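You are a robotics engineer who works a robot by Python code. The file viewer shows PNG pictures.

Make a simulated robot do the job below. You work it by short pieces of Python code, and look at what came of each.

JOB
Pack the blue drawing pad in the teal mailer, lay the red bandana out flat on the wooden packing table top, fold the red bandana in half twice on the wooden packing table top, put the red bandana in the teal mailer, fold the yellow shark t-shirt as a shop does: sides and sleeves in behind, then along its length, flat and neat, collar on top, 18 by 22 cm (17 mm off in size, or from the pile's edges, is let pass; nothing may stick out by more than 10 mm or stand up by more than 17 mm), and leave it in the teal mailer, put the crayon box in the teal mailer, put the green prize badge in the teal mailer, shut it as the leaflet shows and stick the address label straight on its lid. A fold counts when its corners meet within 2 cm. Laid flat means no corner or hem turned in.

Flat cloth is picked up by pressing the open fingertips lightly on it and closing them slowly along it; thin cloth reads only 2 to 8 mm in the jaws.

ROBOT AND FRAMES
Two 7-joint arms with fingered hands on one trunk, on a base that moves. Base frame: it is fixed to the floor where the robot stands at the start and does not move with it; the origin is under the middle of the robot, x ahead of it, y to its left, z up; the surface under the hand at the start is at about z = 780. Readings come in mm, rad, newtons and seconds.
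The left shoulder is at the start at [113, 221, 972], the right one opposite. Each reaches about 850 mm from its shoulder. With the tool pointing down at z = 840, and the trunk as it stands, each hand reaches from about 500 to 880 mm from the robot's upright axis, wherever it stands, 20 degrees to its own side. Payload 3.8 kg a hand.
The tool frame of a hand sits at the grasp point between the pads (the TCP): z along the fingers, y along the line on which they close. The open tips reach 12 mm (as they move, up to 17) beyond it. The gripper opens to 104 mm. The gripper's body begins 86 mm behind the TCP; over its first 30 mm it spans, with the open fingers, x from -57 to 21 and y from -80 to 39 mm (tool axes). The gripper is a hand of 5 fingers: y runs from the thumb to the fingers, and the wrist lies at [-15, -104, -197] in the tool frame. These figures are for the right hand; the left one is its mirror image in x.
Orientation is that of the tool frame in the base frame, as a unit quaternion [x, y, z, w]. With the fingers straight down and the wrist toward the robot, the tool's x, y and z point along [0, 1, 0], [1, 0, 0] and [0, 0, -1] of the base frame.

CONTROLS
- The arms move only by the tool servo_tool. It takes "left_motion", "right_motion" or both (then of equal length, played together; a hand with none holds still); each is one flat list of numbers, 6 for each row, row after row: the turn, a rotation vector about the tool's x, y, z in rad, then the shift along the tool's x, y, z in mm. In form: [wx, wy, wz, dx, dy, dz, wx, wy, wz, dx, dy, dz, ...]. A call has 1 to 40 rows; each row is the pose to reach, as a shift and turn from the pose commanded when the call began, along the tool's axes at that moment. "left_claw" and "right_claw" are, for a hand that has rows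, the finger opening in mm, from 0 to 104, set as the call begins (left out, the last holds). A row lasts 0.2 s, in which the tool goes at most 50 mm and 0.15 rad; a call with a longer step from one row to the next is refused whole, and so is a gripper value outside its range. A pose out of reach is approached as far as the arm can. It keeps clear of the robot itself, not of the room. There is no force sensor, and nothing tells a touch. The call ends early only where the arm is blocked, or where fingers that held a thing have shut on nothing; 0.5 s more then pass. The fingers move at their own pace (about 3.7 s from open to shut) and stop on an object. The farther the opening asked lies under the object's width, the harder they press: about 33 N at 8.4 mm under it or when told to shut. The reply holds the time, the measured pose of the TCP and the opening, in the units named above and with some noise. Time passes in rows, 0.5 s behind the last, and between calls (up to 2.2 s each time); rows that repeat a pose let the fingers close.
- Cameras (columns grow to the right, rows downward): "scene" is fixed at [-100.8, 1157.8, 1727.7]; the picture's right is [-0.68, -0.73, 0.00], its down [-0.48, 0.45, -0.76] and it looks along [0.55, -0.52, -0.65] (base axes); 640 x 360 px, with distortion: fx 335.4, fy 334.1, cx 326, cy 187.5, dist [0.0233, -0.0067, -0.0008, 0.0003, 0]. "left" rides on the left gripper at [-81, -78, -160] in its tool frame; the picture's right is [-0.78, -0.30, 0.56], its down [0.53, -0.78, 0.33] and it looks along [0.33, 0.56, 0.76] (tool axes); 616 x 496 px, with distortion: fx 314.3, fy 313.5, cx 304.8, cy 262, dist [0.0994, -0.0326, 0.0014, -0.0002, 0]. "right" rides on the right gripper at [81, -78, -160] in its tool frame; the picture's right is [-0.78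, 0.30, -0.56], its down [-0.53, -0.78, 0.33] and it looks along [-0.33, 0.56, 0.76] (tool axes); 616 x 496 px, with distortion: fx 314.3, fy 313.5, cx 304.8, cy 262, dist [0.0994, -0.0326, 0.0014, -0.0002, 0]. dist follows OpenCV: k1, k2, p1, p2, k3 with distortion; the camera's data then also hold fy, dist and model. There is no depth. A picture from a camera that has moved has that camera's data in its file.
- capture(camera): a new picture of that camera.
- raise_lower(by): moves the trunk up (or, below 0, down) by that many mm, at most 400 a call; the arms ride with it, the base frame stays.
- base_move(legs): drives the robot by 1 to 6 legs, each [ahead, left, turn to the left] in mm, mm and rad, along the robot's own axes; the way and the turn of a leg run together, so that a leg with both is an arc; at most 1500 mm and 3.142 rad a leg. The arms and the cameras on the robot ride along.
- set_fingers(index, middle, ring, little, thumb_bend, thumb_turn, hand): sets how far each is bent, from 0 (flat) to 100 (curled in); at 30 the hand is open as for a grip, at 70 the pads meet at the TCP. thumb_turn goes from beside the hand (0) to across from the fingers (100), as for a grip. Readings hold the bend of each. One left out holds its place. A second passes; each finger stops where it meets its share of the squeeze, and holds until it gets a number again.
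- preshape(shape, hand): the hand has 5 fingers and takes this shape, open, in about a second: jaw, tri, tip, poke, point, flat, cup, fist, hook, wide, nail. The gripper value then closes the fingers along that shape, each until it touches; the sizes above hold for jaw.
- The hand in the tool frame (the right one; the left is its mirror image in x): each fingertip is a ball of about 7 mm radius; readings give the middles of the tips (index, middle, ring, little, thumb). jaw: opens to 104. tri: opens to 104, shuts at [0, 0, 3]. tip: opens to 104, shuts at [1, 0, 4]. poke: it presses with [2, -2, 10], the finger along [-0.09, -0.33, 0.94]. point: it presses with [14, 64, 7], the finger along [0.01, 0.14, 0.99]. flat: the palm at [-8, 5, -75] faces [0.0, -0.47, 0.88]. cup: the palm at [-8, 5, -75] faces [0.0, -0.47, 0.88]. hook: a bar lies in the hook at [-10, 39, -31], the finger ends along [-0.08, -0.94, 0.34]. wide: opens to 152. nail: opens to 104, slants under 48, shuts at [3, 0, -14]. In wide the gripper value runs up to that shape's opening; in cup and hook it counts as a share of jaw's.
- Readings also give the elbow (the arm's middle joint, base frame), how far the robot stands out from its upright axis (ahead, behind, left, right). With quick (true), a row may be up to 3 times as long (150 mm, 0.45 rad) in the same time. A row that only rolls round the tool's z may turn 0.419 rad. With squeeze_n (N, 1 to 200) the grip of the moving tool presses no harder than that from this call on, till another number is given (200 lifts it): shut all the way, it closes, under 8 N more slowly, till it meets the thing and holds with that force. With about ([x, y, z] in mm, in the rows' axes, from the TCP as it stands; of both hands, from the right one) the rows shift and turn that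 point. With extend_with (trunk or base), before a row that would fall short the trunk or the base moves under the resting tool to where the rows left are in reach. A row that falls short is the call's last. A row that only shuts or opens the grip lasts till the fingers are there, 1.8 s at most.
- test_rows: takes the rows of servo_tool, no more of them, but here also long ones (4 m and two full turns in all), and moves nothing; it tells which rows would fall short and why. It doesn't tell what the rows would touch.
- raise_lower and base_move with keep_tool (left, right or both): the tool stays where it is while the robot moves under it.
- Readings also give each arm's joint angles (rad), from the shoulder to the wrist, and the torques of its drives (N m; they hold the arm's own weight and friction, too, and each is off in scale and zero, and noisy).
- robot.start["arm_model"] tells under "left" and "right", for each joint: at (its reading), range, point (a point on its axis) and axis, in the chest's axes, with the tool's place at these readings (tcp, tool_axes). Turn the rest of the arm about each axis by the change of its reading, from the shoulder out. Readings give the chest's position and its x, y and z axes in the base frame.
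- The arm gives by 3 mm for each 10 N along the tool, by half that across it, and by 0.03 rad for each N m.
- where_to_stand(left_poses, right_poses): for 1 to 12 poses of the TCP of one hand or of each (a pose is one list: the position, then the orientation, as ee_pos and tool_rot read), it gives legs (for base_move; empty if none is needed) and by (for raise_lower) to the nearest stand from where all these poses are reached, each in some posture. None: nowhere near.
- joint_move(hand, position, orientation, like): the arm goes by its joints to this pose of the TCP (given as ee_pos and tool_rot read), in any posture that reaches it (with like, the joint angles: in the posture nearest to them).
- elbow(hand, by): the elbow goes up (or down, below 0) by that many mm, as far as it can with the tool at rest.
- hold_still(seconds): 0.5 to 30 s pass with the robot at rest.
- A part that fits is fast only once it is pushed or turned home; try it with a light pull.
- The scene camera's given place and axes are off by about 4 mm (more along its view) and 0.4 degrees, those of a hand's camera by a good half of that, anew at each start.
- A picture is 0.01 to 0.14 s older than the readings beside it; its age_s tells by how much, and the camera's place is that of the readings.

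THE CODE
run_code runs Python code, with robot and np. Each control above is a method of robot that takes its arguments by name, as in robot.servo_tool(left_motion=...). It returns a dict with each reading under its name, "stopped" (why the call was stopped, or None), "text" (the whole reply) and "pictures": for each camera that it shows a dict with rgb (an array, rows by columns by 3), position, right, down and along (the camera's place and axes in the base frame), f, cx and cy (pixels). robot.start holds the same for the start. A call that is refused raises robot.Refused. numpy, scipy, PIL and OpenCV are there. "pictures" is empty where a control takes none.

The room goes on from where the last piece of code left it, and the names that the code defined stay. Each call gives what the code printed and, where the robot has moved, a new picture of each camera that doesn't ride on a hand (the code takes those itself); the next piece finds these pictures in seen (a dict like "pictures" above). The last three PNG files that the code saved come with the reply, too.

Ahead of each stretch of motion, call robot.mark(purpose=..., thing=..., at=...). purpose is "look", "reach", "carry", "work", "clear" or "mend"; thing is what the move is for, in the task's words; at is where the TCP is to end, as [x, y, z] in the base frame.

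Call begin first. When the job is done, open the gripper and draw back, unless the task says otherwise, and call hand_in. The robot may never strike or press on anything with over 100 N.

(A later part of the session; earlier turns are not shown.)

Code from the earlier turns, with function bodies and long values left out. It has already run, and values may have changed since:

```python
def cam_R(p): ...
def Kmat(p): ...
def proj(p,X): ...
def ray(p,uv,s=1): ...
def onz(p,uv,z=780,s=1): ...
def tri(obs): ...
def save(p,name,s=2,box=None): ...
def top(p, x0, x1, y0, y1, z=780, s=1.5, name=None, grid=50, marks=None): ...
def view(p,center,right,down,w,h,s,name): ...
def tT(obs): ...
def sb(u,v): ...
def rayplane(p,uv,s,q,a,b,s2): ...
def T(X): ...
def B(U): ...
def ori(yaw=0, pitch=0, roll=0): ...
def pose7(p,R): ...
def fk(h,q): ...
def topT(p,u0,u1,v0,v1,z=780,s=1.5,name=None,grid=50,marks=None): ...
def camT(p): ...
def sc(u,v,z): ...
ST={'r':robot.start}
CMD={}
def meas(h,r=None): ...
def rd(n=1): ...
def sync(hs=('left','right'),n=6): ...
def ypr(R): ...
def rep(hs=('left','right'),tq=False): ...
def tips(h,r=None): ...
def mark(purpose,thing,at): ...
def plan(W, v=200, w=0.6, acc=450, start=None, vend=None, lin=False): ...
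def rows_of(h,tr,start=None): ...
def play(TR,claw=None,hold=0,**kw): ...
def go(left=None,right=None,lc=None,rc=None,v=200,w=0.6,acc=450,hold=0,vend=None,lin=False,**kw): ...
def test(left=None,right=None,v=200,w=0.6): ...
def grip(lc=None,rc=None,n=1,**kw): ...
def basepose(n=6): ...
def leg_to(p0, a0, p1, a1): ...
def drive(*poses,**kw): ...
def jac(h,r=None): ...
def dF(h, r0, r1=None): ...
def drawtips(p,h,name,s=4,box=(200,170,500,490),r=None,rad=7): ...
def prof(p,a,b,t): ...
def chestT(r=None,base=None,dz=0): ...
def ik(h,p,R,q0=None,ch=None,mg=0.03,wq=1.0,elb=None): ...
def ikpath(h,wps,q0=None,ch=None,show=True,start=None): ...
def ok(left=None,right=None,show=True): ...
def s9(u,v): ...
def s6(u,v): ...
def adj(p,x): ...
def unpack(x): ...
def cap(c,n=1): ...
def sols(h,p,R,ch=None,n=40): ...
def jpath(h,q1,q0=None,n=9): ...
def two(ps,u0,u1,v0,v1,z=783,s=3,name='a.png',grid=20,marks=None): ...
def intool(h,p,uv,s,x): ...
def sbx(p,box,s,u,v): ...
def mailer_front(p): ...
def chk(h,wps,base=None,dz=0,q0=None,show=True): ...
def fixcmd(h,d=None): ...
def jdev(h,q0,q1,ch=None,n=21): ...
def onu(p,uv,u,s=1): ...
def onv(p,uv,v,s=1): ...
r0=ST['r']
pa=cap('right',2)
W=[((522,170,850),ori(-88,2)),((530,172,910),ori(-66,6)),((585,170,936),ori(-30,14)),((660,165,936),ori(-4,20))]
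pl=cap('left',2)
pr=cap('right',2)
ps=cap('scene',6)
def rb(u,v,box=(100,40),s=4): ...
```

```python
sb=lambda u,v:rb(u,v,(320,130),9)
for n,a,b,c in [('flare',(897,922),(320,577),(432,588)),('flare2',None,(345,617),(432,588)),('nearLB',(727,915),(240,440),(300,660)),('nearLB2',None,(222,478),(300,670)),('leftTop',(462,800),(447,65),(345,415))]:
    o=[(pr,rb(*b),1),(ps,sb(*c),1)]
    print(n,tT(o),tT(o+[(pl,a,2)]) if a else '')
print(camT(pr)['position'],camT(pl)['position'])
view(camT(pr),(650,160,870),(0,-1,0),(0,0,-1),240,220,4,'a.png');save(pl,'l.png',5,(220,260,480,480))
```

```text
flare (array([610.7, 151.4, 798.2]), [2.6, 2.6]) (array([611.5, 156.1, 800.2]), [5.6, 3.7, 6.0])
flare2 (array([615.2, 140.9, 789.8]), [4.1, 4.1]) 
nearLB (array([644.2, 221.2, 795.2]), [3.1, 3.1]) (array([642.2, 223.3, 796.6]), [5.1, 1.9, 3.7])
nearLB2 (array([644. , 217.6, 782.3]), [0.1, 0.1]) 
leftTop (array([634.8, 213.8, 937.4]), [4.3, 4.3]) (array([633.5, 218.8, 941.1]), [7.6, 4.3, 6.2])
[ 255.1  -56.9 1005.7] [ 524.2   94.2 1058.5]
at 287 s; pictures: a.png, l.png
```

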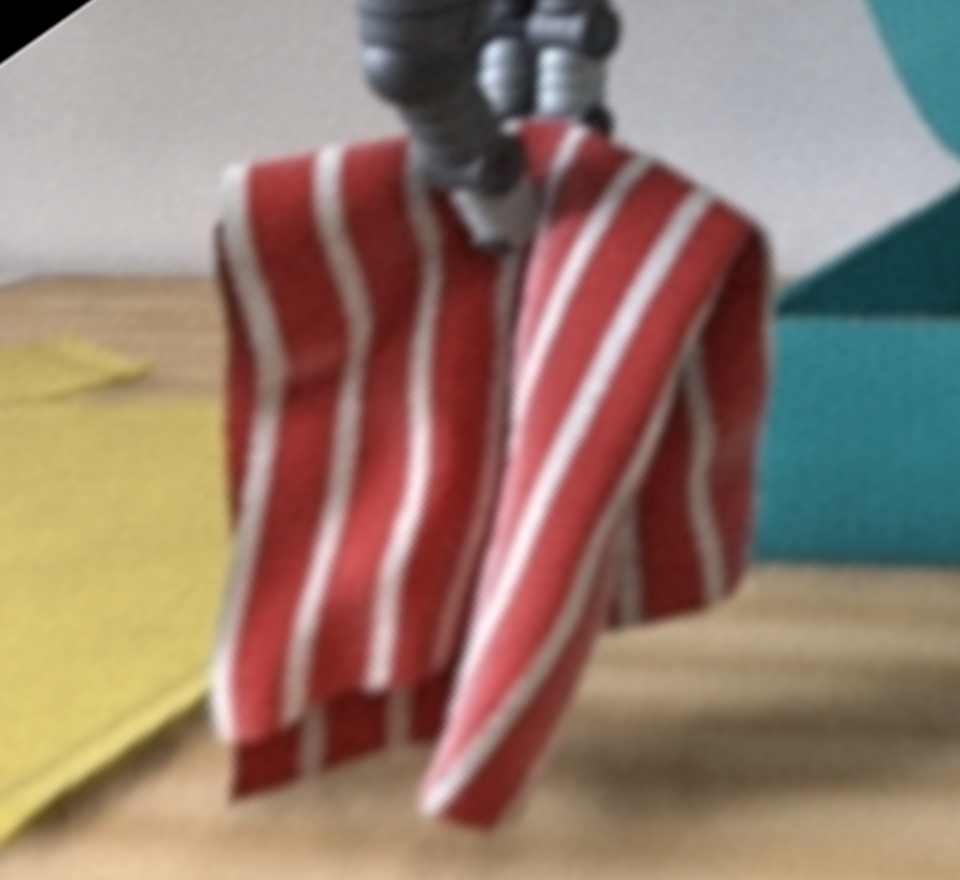

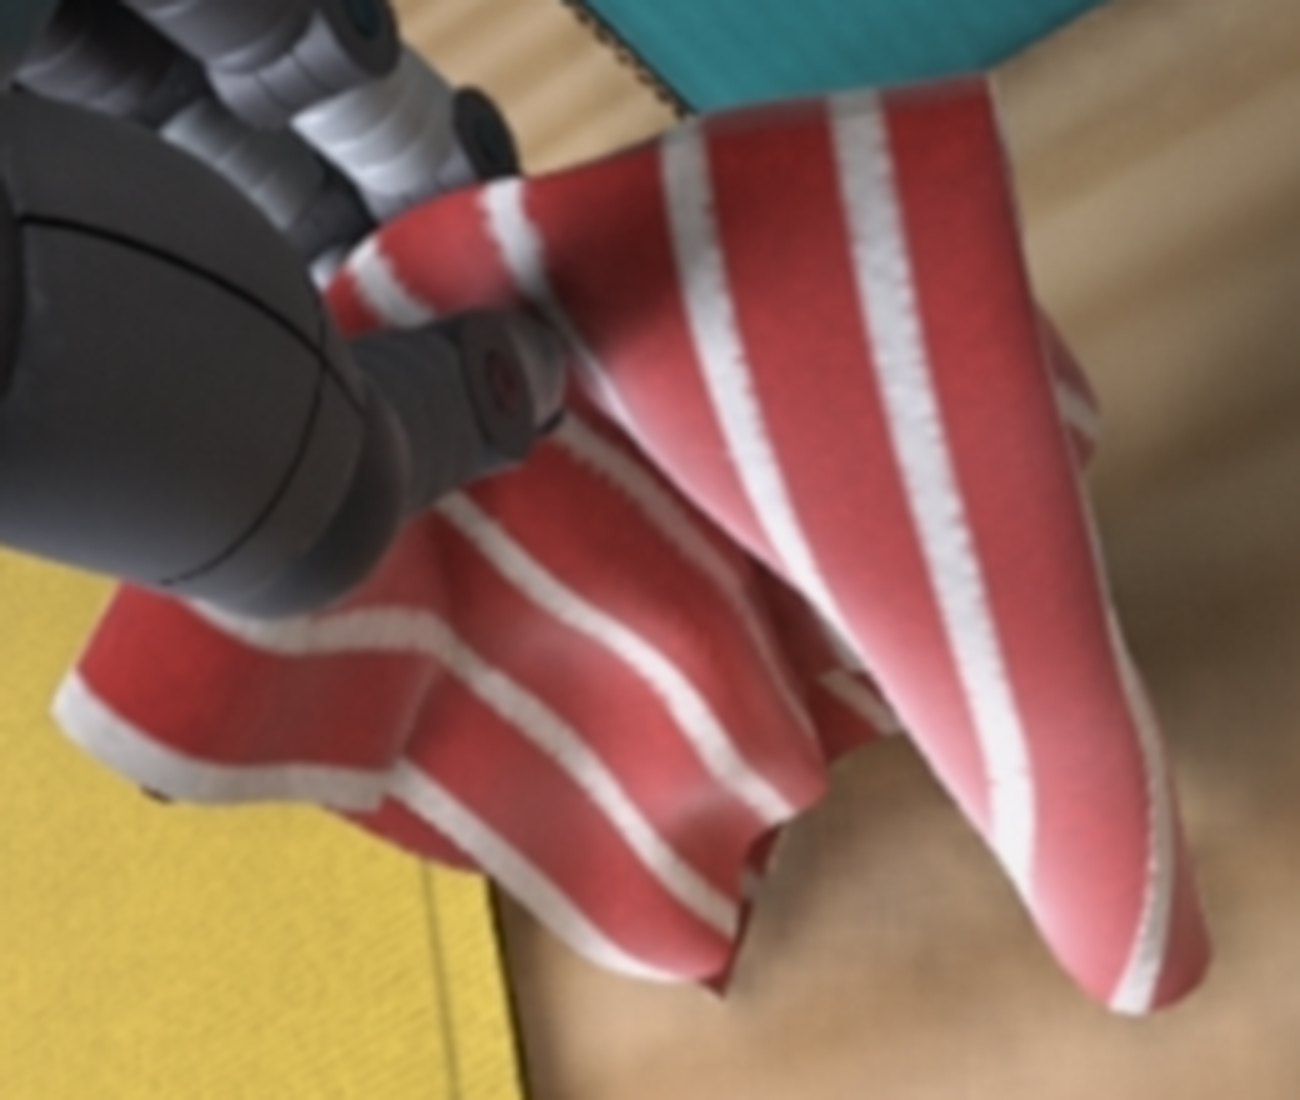

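```python
mark('work','red bandana',(585,165,803))
W=[((560,165,945),ori(-2,14)),((450,165,925),ori(0,8)),((432,165,850),ori(0,4)),((442,165,808),ori(0,0)),((490,165,803),ori(0,-6)),((572,165,803),ori(0,-15))]
if ok(left=W): go(left=W,v=140,w=0.6,hold=2)
pl=cap('left',2);pr=cap('right',2);ps=cap('scene',6);rep(['left'],tq=True)
save(pl,'l.png',2);save(pr,'r.png',4,(0,100,300,340));save(ps,'s.png',10,(345,165,445,255))
```

```text
t=291.7 stop=None base [-167.7  149.7] 0.1 chest z 985.7
  left [571.4 165.3 801.3] err [-0.6  0.3 -1.7] ypr [ -0.1 -15.    0.3] dR 0.3 gap 0.0 elbow [238.3 338.6 966.9]
     q [1.89, -0.02, -1.15, 0.62, 0.98, -1.45, 0.59] tq [19.08, -0.86, 3.31, 2.96, -0.42, 0.55, 0.06] bend [70.0, 71.0, 72.0, 45.0, 66.0, 100.0]
at 292 s; pictures: scene, l.png, r.png, s.png
```

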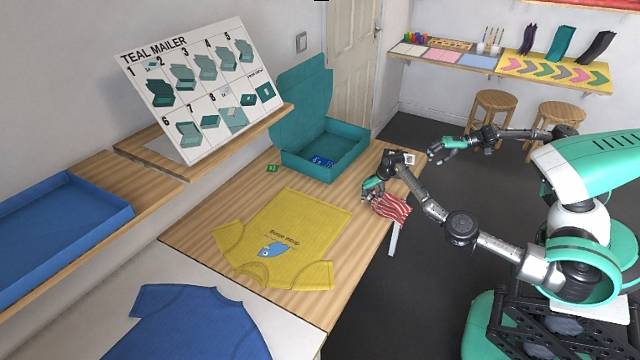

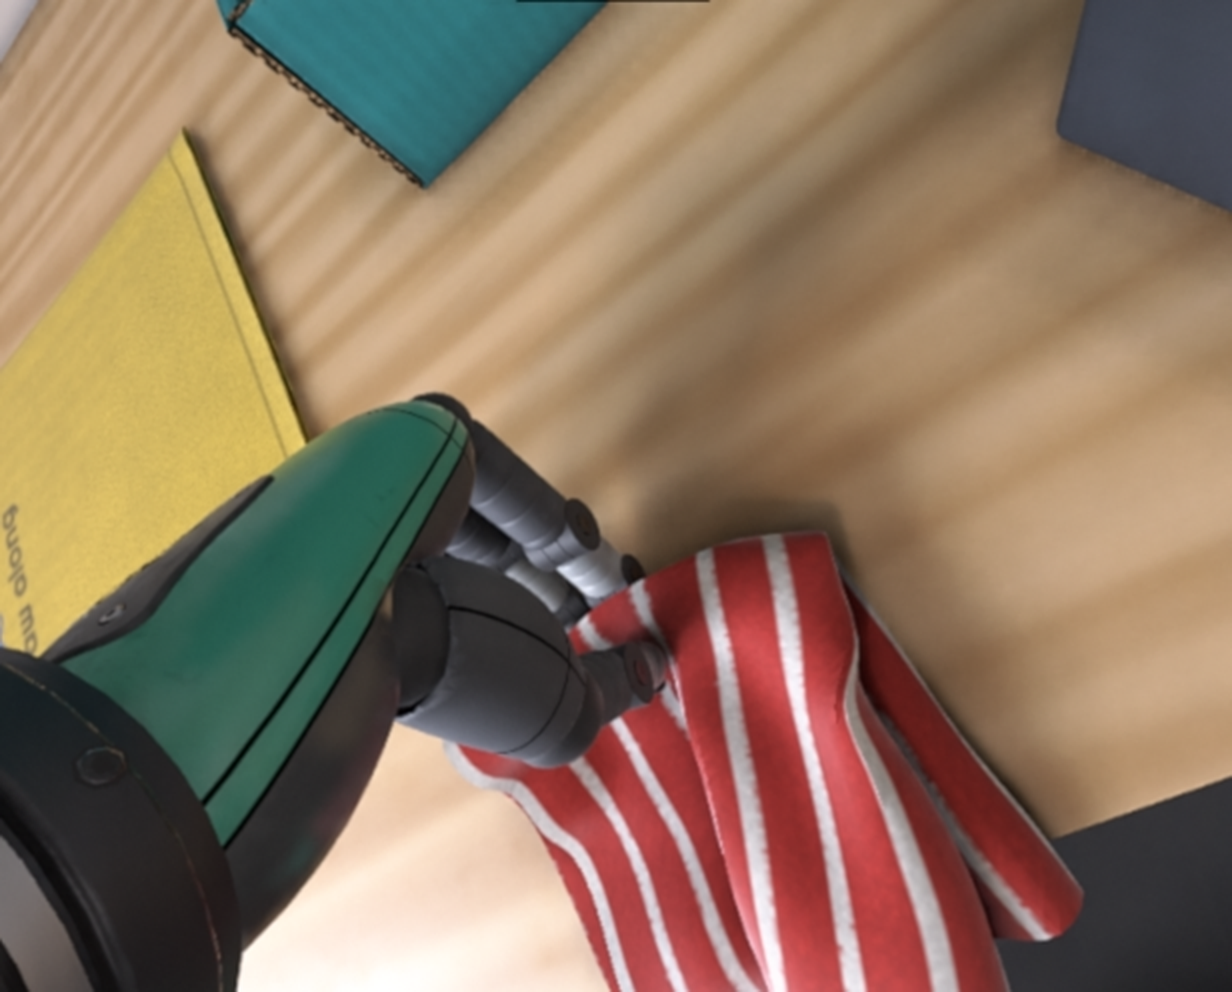

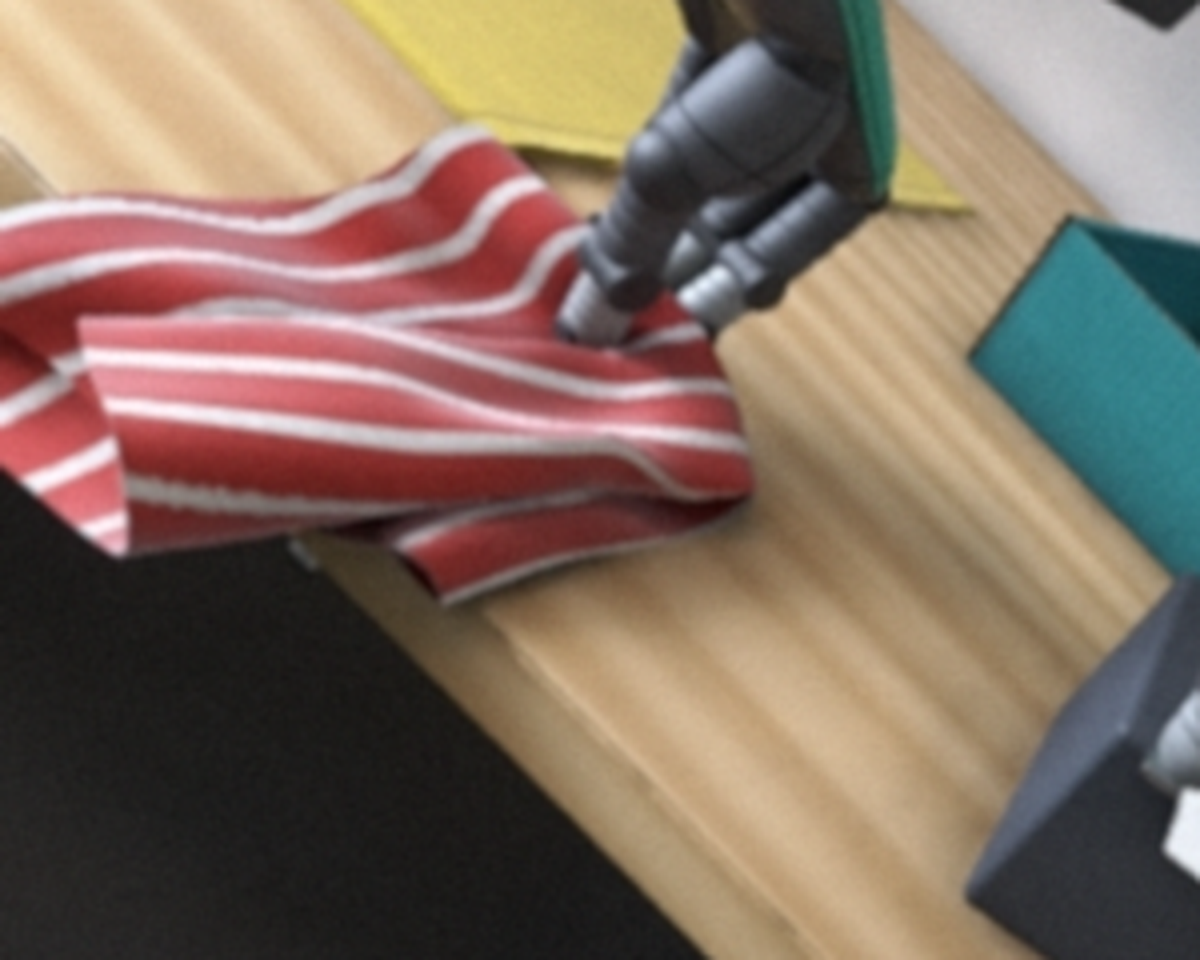

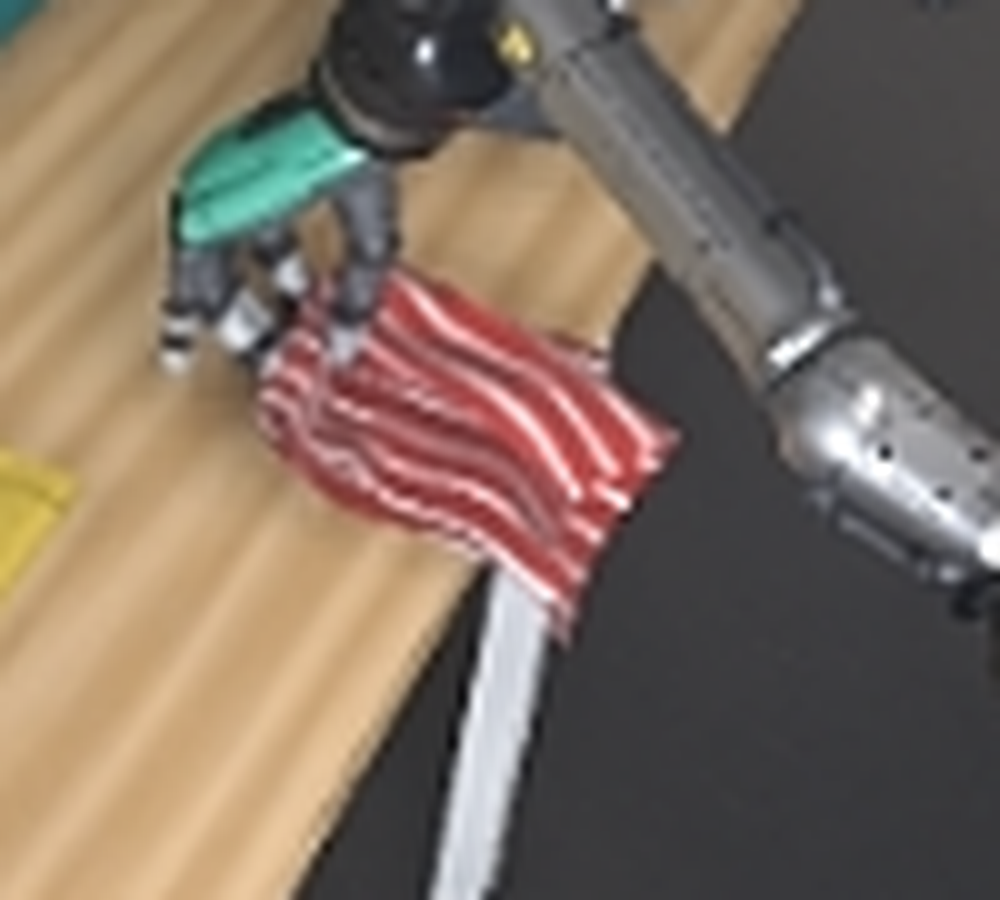

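```python
go(left=[((584,165,802),ori(0,-15))],v=60)
mark('clear','red bandana',(560,200,880))
W=[((588,165,806),ori(0,-14)),((592,166,822),ori(0,-12))]
go(left=W,lc=40,v=18,acc=60)
W=[((575,185,880),ori(-8,0)),((500,240,890),ori(-25,25))]
if ok(left=W): go(left=W,v=160)
pl=cap('left',2);pr=cap('right',2);ps=cap('scene',6);rep(['left'],tq=True)
save(pl,'l.png',2);save(pr,'r.png',4,(0,100,300,340));save(ps,'s.png',10,(345,165,445,255))
```

```text
t=296.9 stop=None base [-167.7  149.7] 0.1 chest z 985.9
  left [499.7 239.1 888.4] err [-0.3 -0.9 -1.6] ypr [-25.   25.1   0.2] dR 0.3 gap 38.9 elbow [147.8 584.8 963. ]
     q [1.87, 0.91, -1.33, 1.93, 0.91, -0.87, 0.77] tq [14.36, -1.07, 8.0, -0.15, -0.57, 0.79, 0.0] bend [54.0, 55.0, 55.0, 55.0, 55.0, 100.0]
at 297 s; pictures: scene, l.png, r.png, s.png
```

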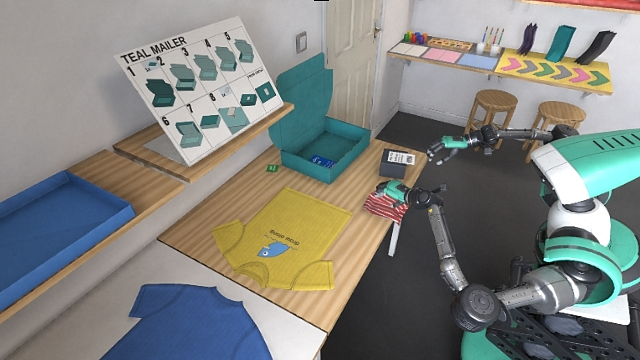

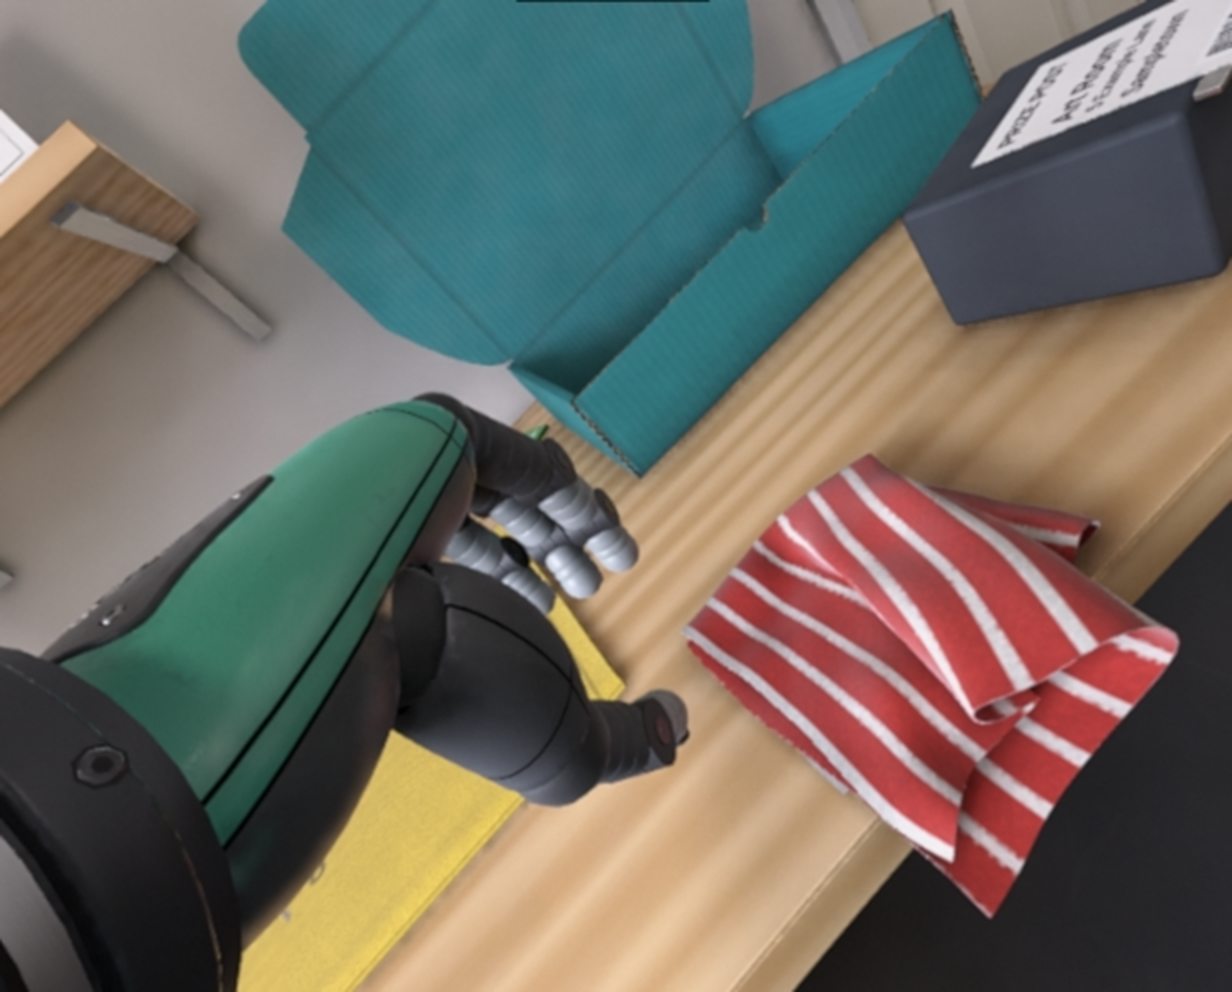

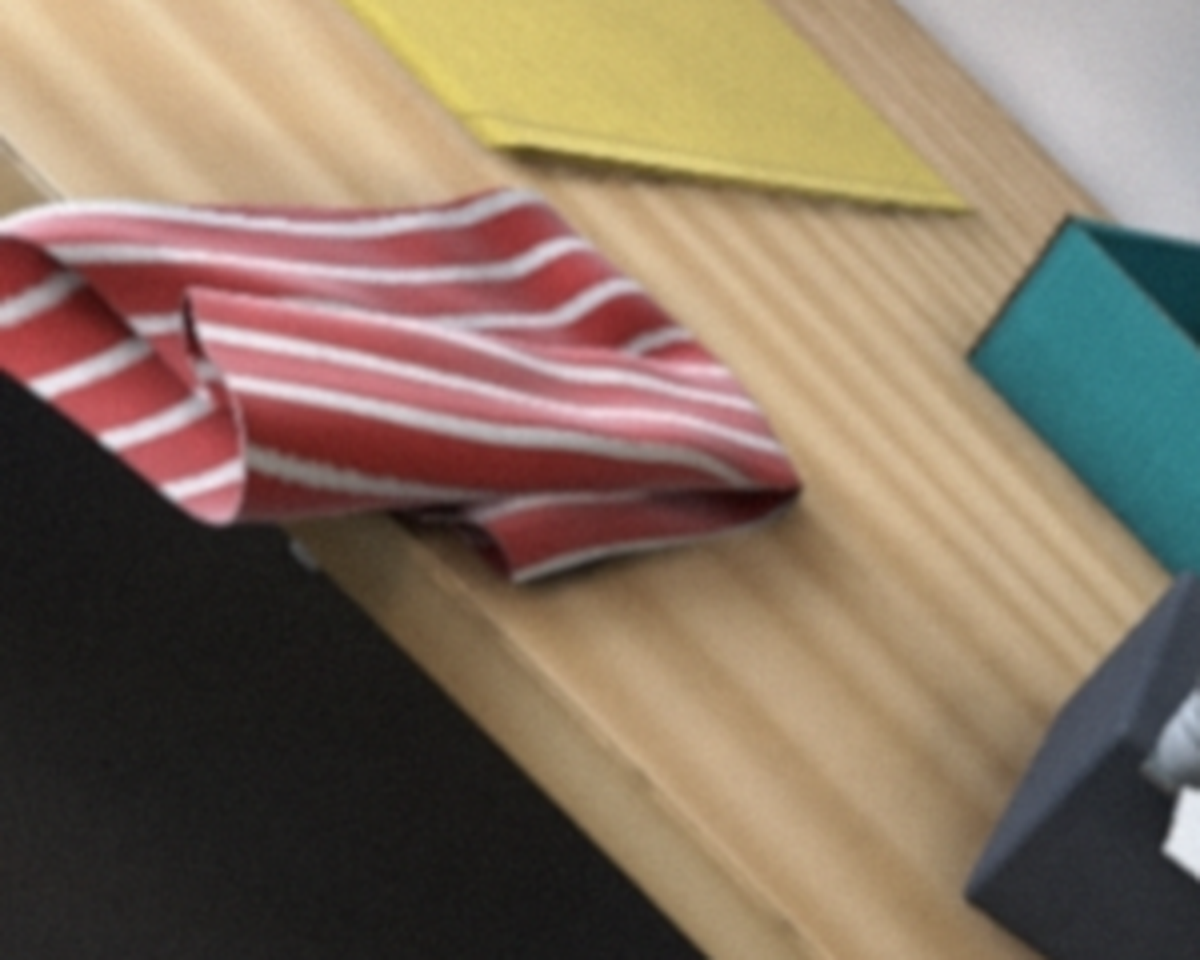

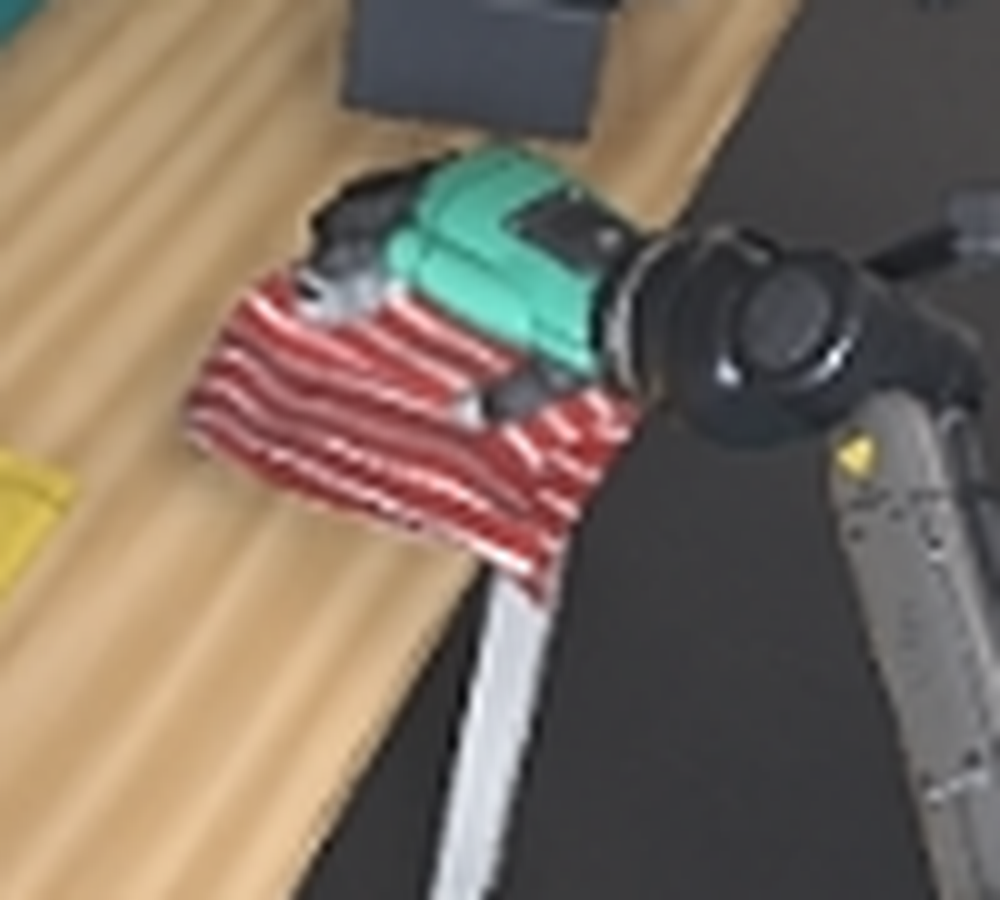

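```python
rb2=lambda u,v:rb(u,v,(0,100),4);sb=lambda u,v:rb(u,v,(345,165),10)
print('closed',tT([(pl,(872,455),2),(pr,rb2(800,492),1)]))
print('lowerR',tT([(pl,(1100,523),2),(pr,rb2(515,582),1)]))
print('upperR fold',tT([(pl,(1176,640),2),(pr,rb2(225,522),1)]))
print('tube top',tT([(pl,(976,716),2),(pr,rb2(188,292),1)]))
print('foldL',tT([(pl,(684,630),2),(pr,rb2(515,190),1),(ps,sb(186,420),1)]))
print('innerL',tT([(pl,(992,917),2),(ps,sb(545,605),1)]))
print('outerL',tT([(pl,(953,860),2),(ps,sb(530,568),1)]))
print('lowerL',T(onz(pl,(848,794),781,2)))
topT(pl,390,640,50,270,786,4,'t.png',50);save(pl,'l.png',4,(330,215,616,470))
```

```text
closed (array([596.9,  92.8, 787.9]), [0.8, 0.8])
lowerR (array([491.7,  91.8, 778.5]), [1.6, 1.6])
upperR fold (array([449.1, 124.5, 777. ]), [0.8, 0.8])
tube top (array([472.2, 179.8, 789.1]), [3.4, 3.4])
foldL (array([597.7, 224.3, 795.2]), [2.6, 2.0, 1.5])
innerL (array([441.1, 225. , 769.3]), [1.4, 1.4])
outerL (array([451.1, 220.7, 781.5]), [0.9, 0.9])
lowerL [487.8 228.7 781. ]
at 297 s; pictures: t.png, l.png
```

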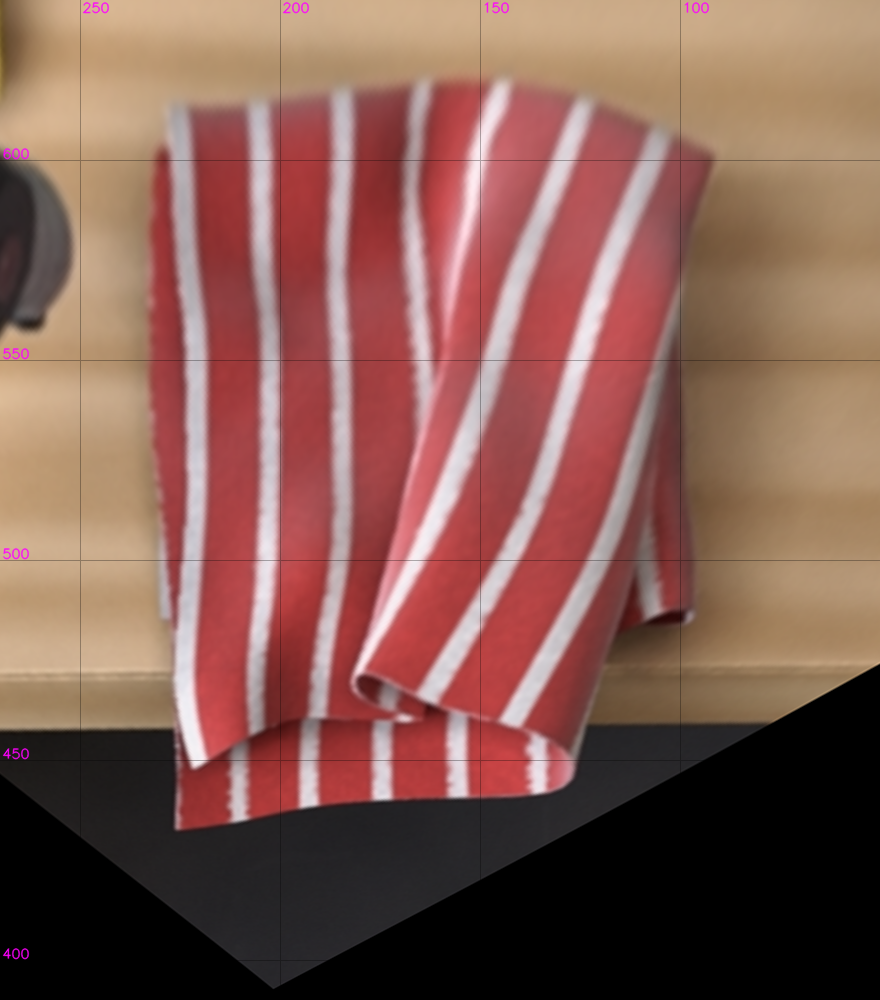

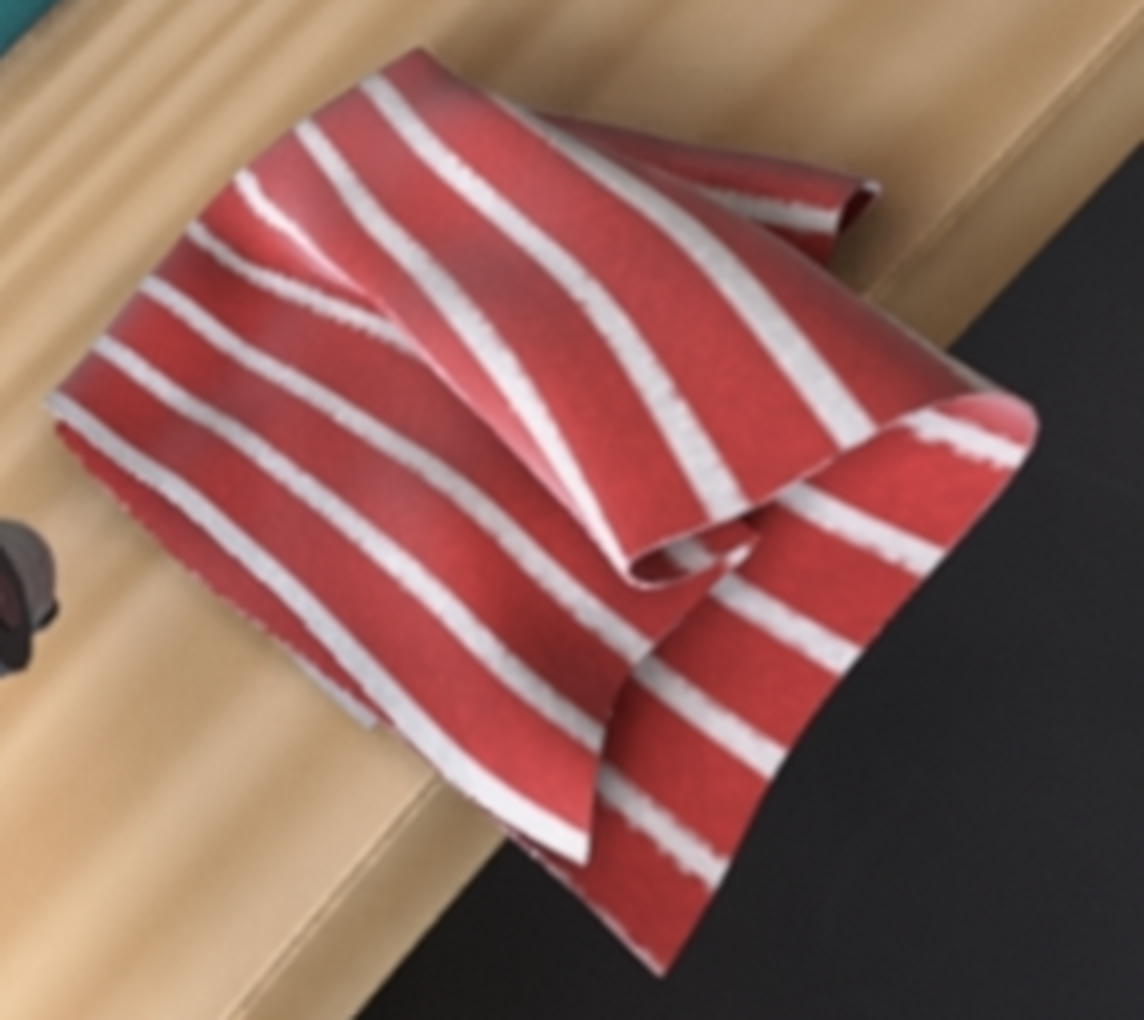

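```python
mark('mend','red bandana',(465,172,791))
WL=[((440,250,850),ori(-26,48)),((425,232,797),ori(-26,61)),((448,221,789),ori(-26,62)),((465,213,791),ori(-26,62))]
WR=[((405,30,870),ori(28,46)),((424,108,800),ori(30,59)),((447,123,791),ori(30,60)),((464,132,792),ori(30,60))]
if ok(left=WL,right=WR): go(left=WL,right=WR,lc=46,rc=46,v=170,vend=(50,35),hold=1)
pl=cap('left',2);pr=cap('right',2);ps=cap('scene',6);rep();print(tips('left'),tips('right'))
save(pl,'l.png',4,(220,180,520,420));save(pr,'r.png',4,(100,180,400,420));save(ps,'s.png',10,(345,165,445,255))
```

```text
t=300.2 stop=None base [-167.7  149.7] 0.1 chest z 985.2
  left [465.3 212.6 789.5] err [ 0.3 -0.4 -1.5] ypr [-26.2  61.8  -0. ] dR 0.3 gap 44.4 elbow [ 77.8 589.4 823.1]
  right [464.8 132.3 793.6] err [0.8 0.3 1.6] ypr [29.6 60.5  0.2] dR 0.7 gap 44.9 elbow [ 128.  -276.9  865.1]
[[477.8 199.7 813.7]
 [486.3 214.3 814.4]
 [490.6 231.3 816. ]
 [488.5 249.9 823.5]
 [453.7 217.5 760.9]] [[478.1 146.1 817.9]
 [486.7 131.2 817.9]
 [491.7 117.  819.4]
 [490.7  97.3 826.8]
 [454.  126.1 764.9]]
at 300 s; pictures: scene, l.png, r.png, s.png
```

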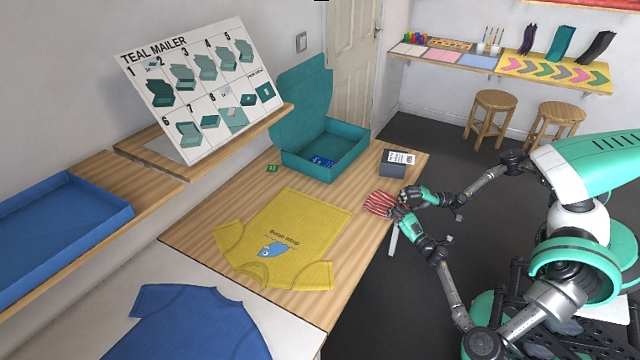

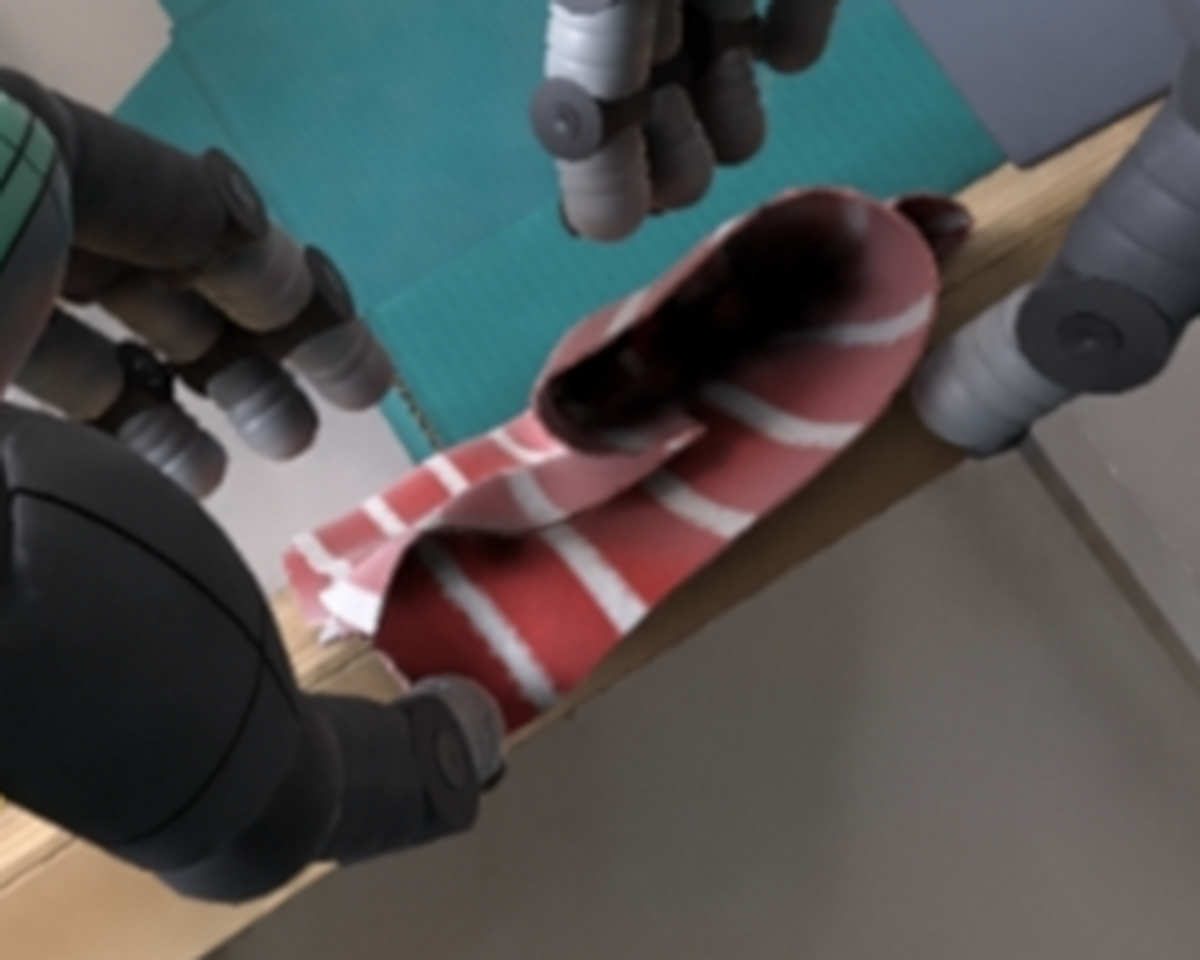

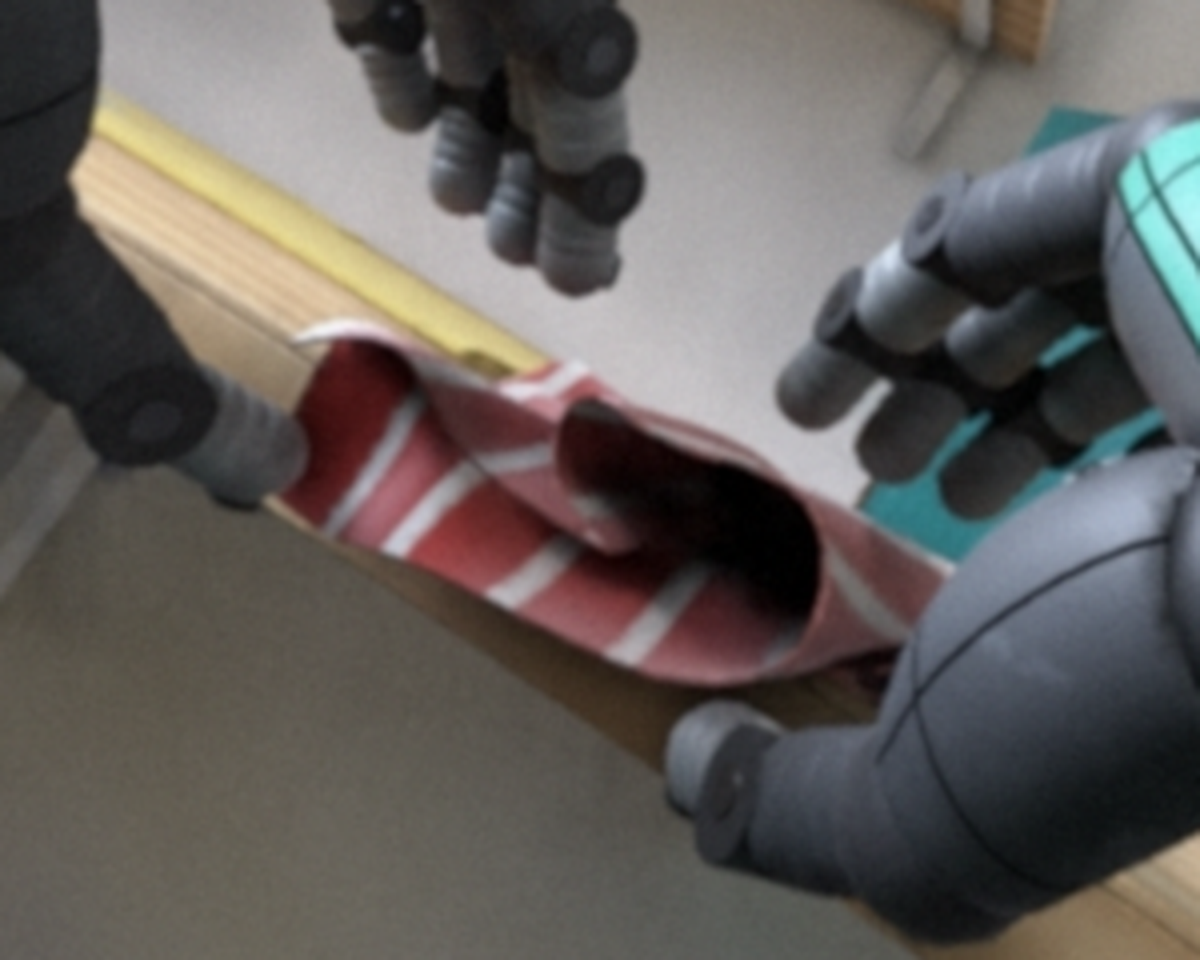

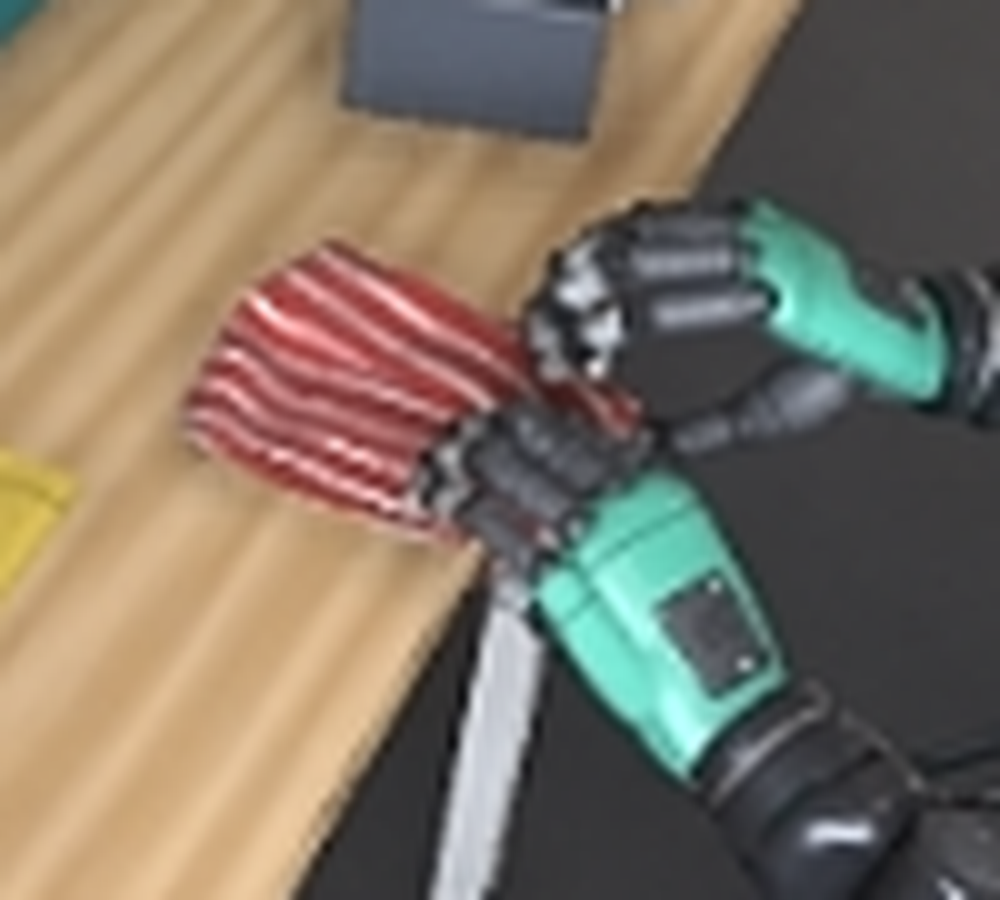

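```python
c=CMD['right']
go(left=[((436,227,786),ori(-26,62))],right=[((464,132,790.5),ori(30,60))],rc=0,v=40,hold=5,squeeze_n=25)
go(right=[((456,122,806),ori(30,60))],v=50,hold=2)
pl=cap('left',2);pr=cap('right',2);ps=cap('scene',6);rep();print(tips('left'),tips('right'))
save(pl,'l.png',4,(220,180,520,420));save(pr,'r.png',4,(60,180,360,420));save(ps,'s.png',10,(345,165,445,255))
```

```text
t=303.9 stop=None base [-167.7  149.7] 0.1 chest z 985.3
  left [436.  226.7 784.5] err [-0.  -0.3 -1.5] ypr [-26.2  61.7  -0.1] dR 0.4 gap 44.4 elbow [ 57.3 607.3 835. ]
  right [457.3 122.1 807.6] err [1.3 0.1 1.6] ypr [29.6 60.5  0.2] dR 0.7 gap 0.0 elbow [ 119.1 -287.8  873.1]
[[448.6 213.9 808.6]
 [457.  228.4 809.3]
 [461.4 245.5 810.9]
 [459.3 264.  818.4]
 [424.4 231.5 755.9]] [[457.8 130.3 807.3]
 [466.9 114.7 808.1]
 [471.3  98.7 807.7]
 [470.   79.3 815.1]
 [455.7 121.2 795.9]]
at 304 s; pictures: scene, l.png, r.png, s.png
```

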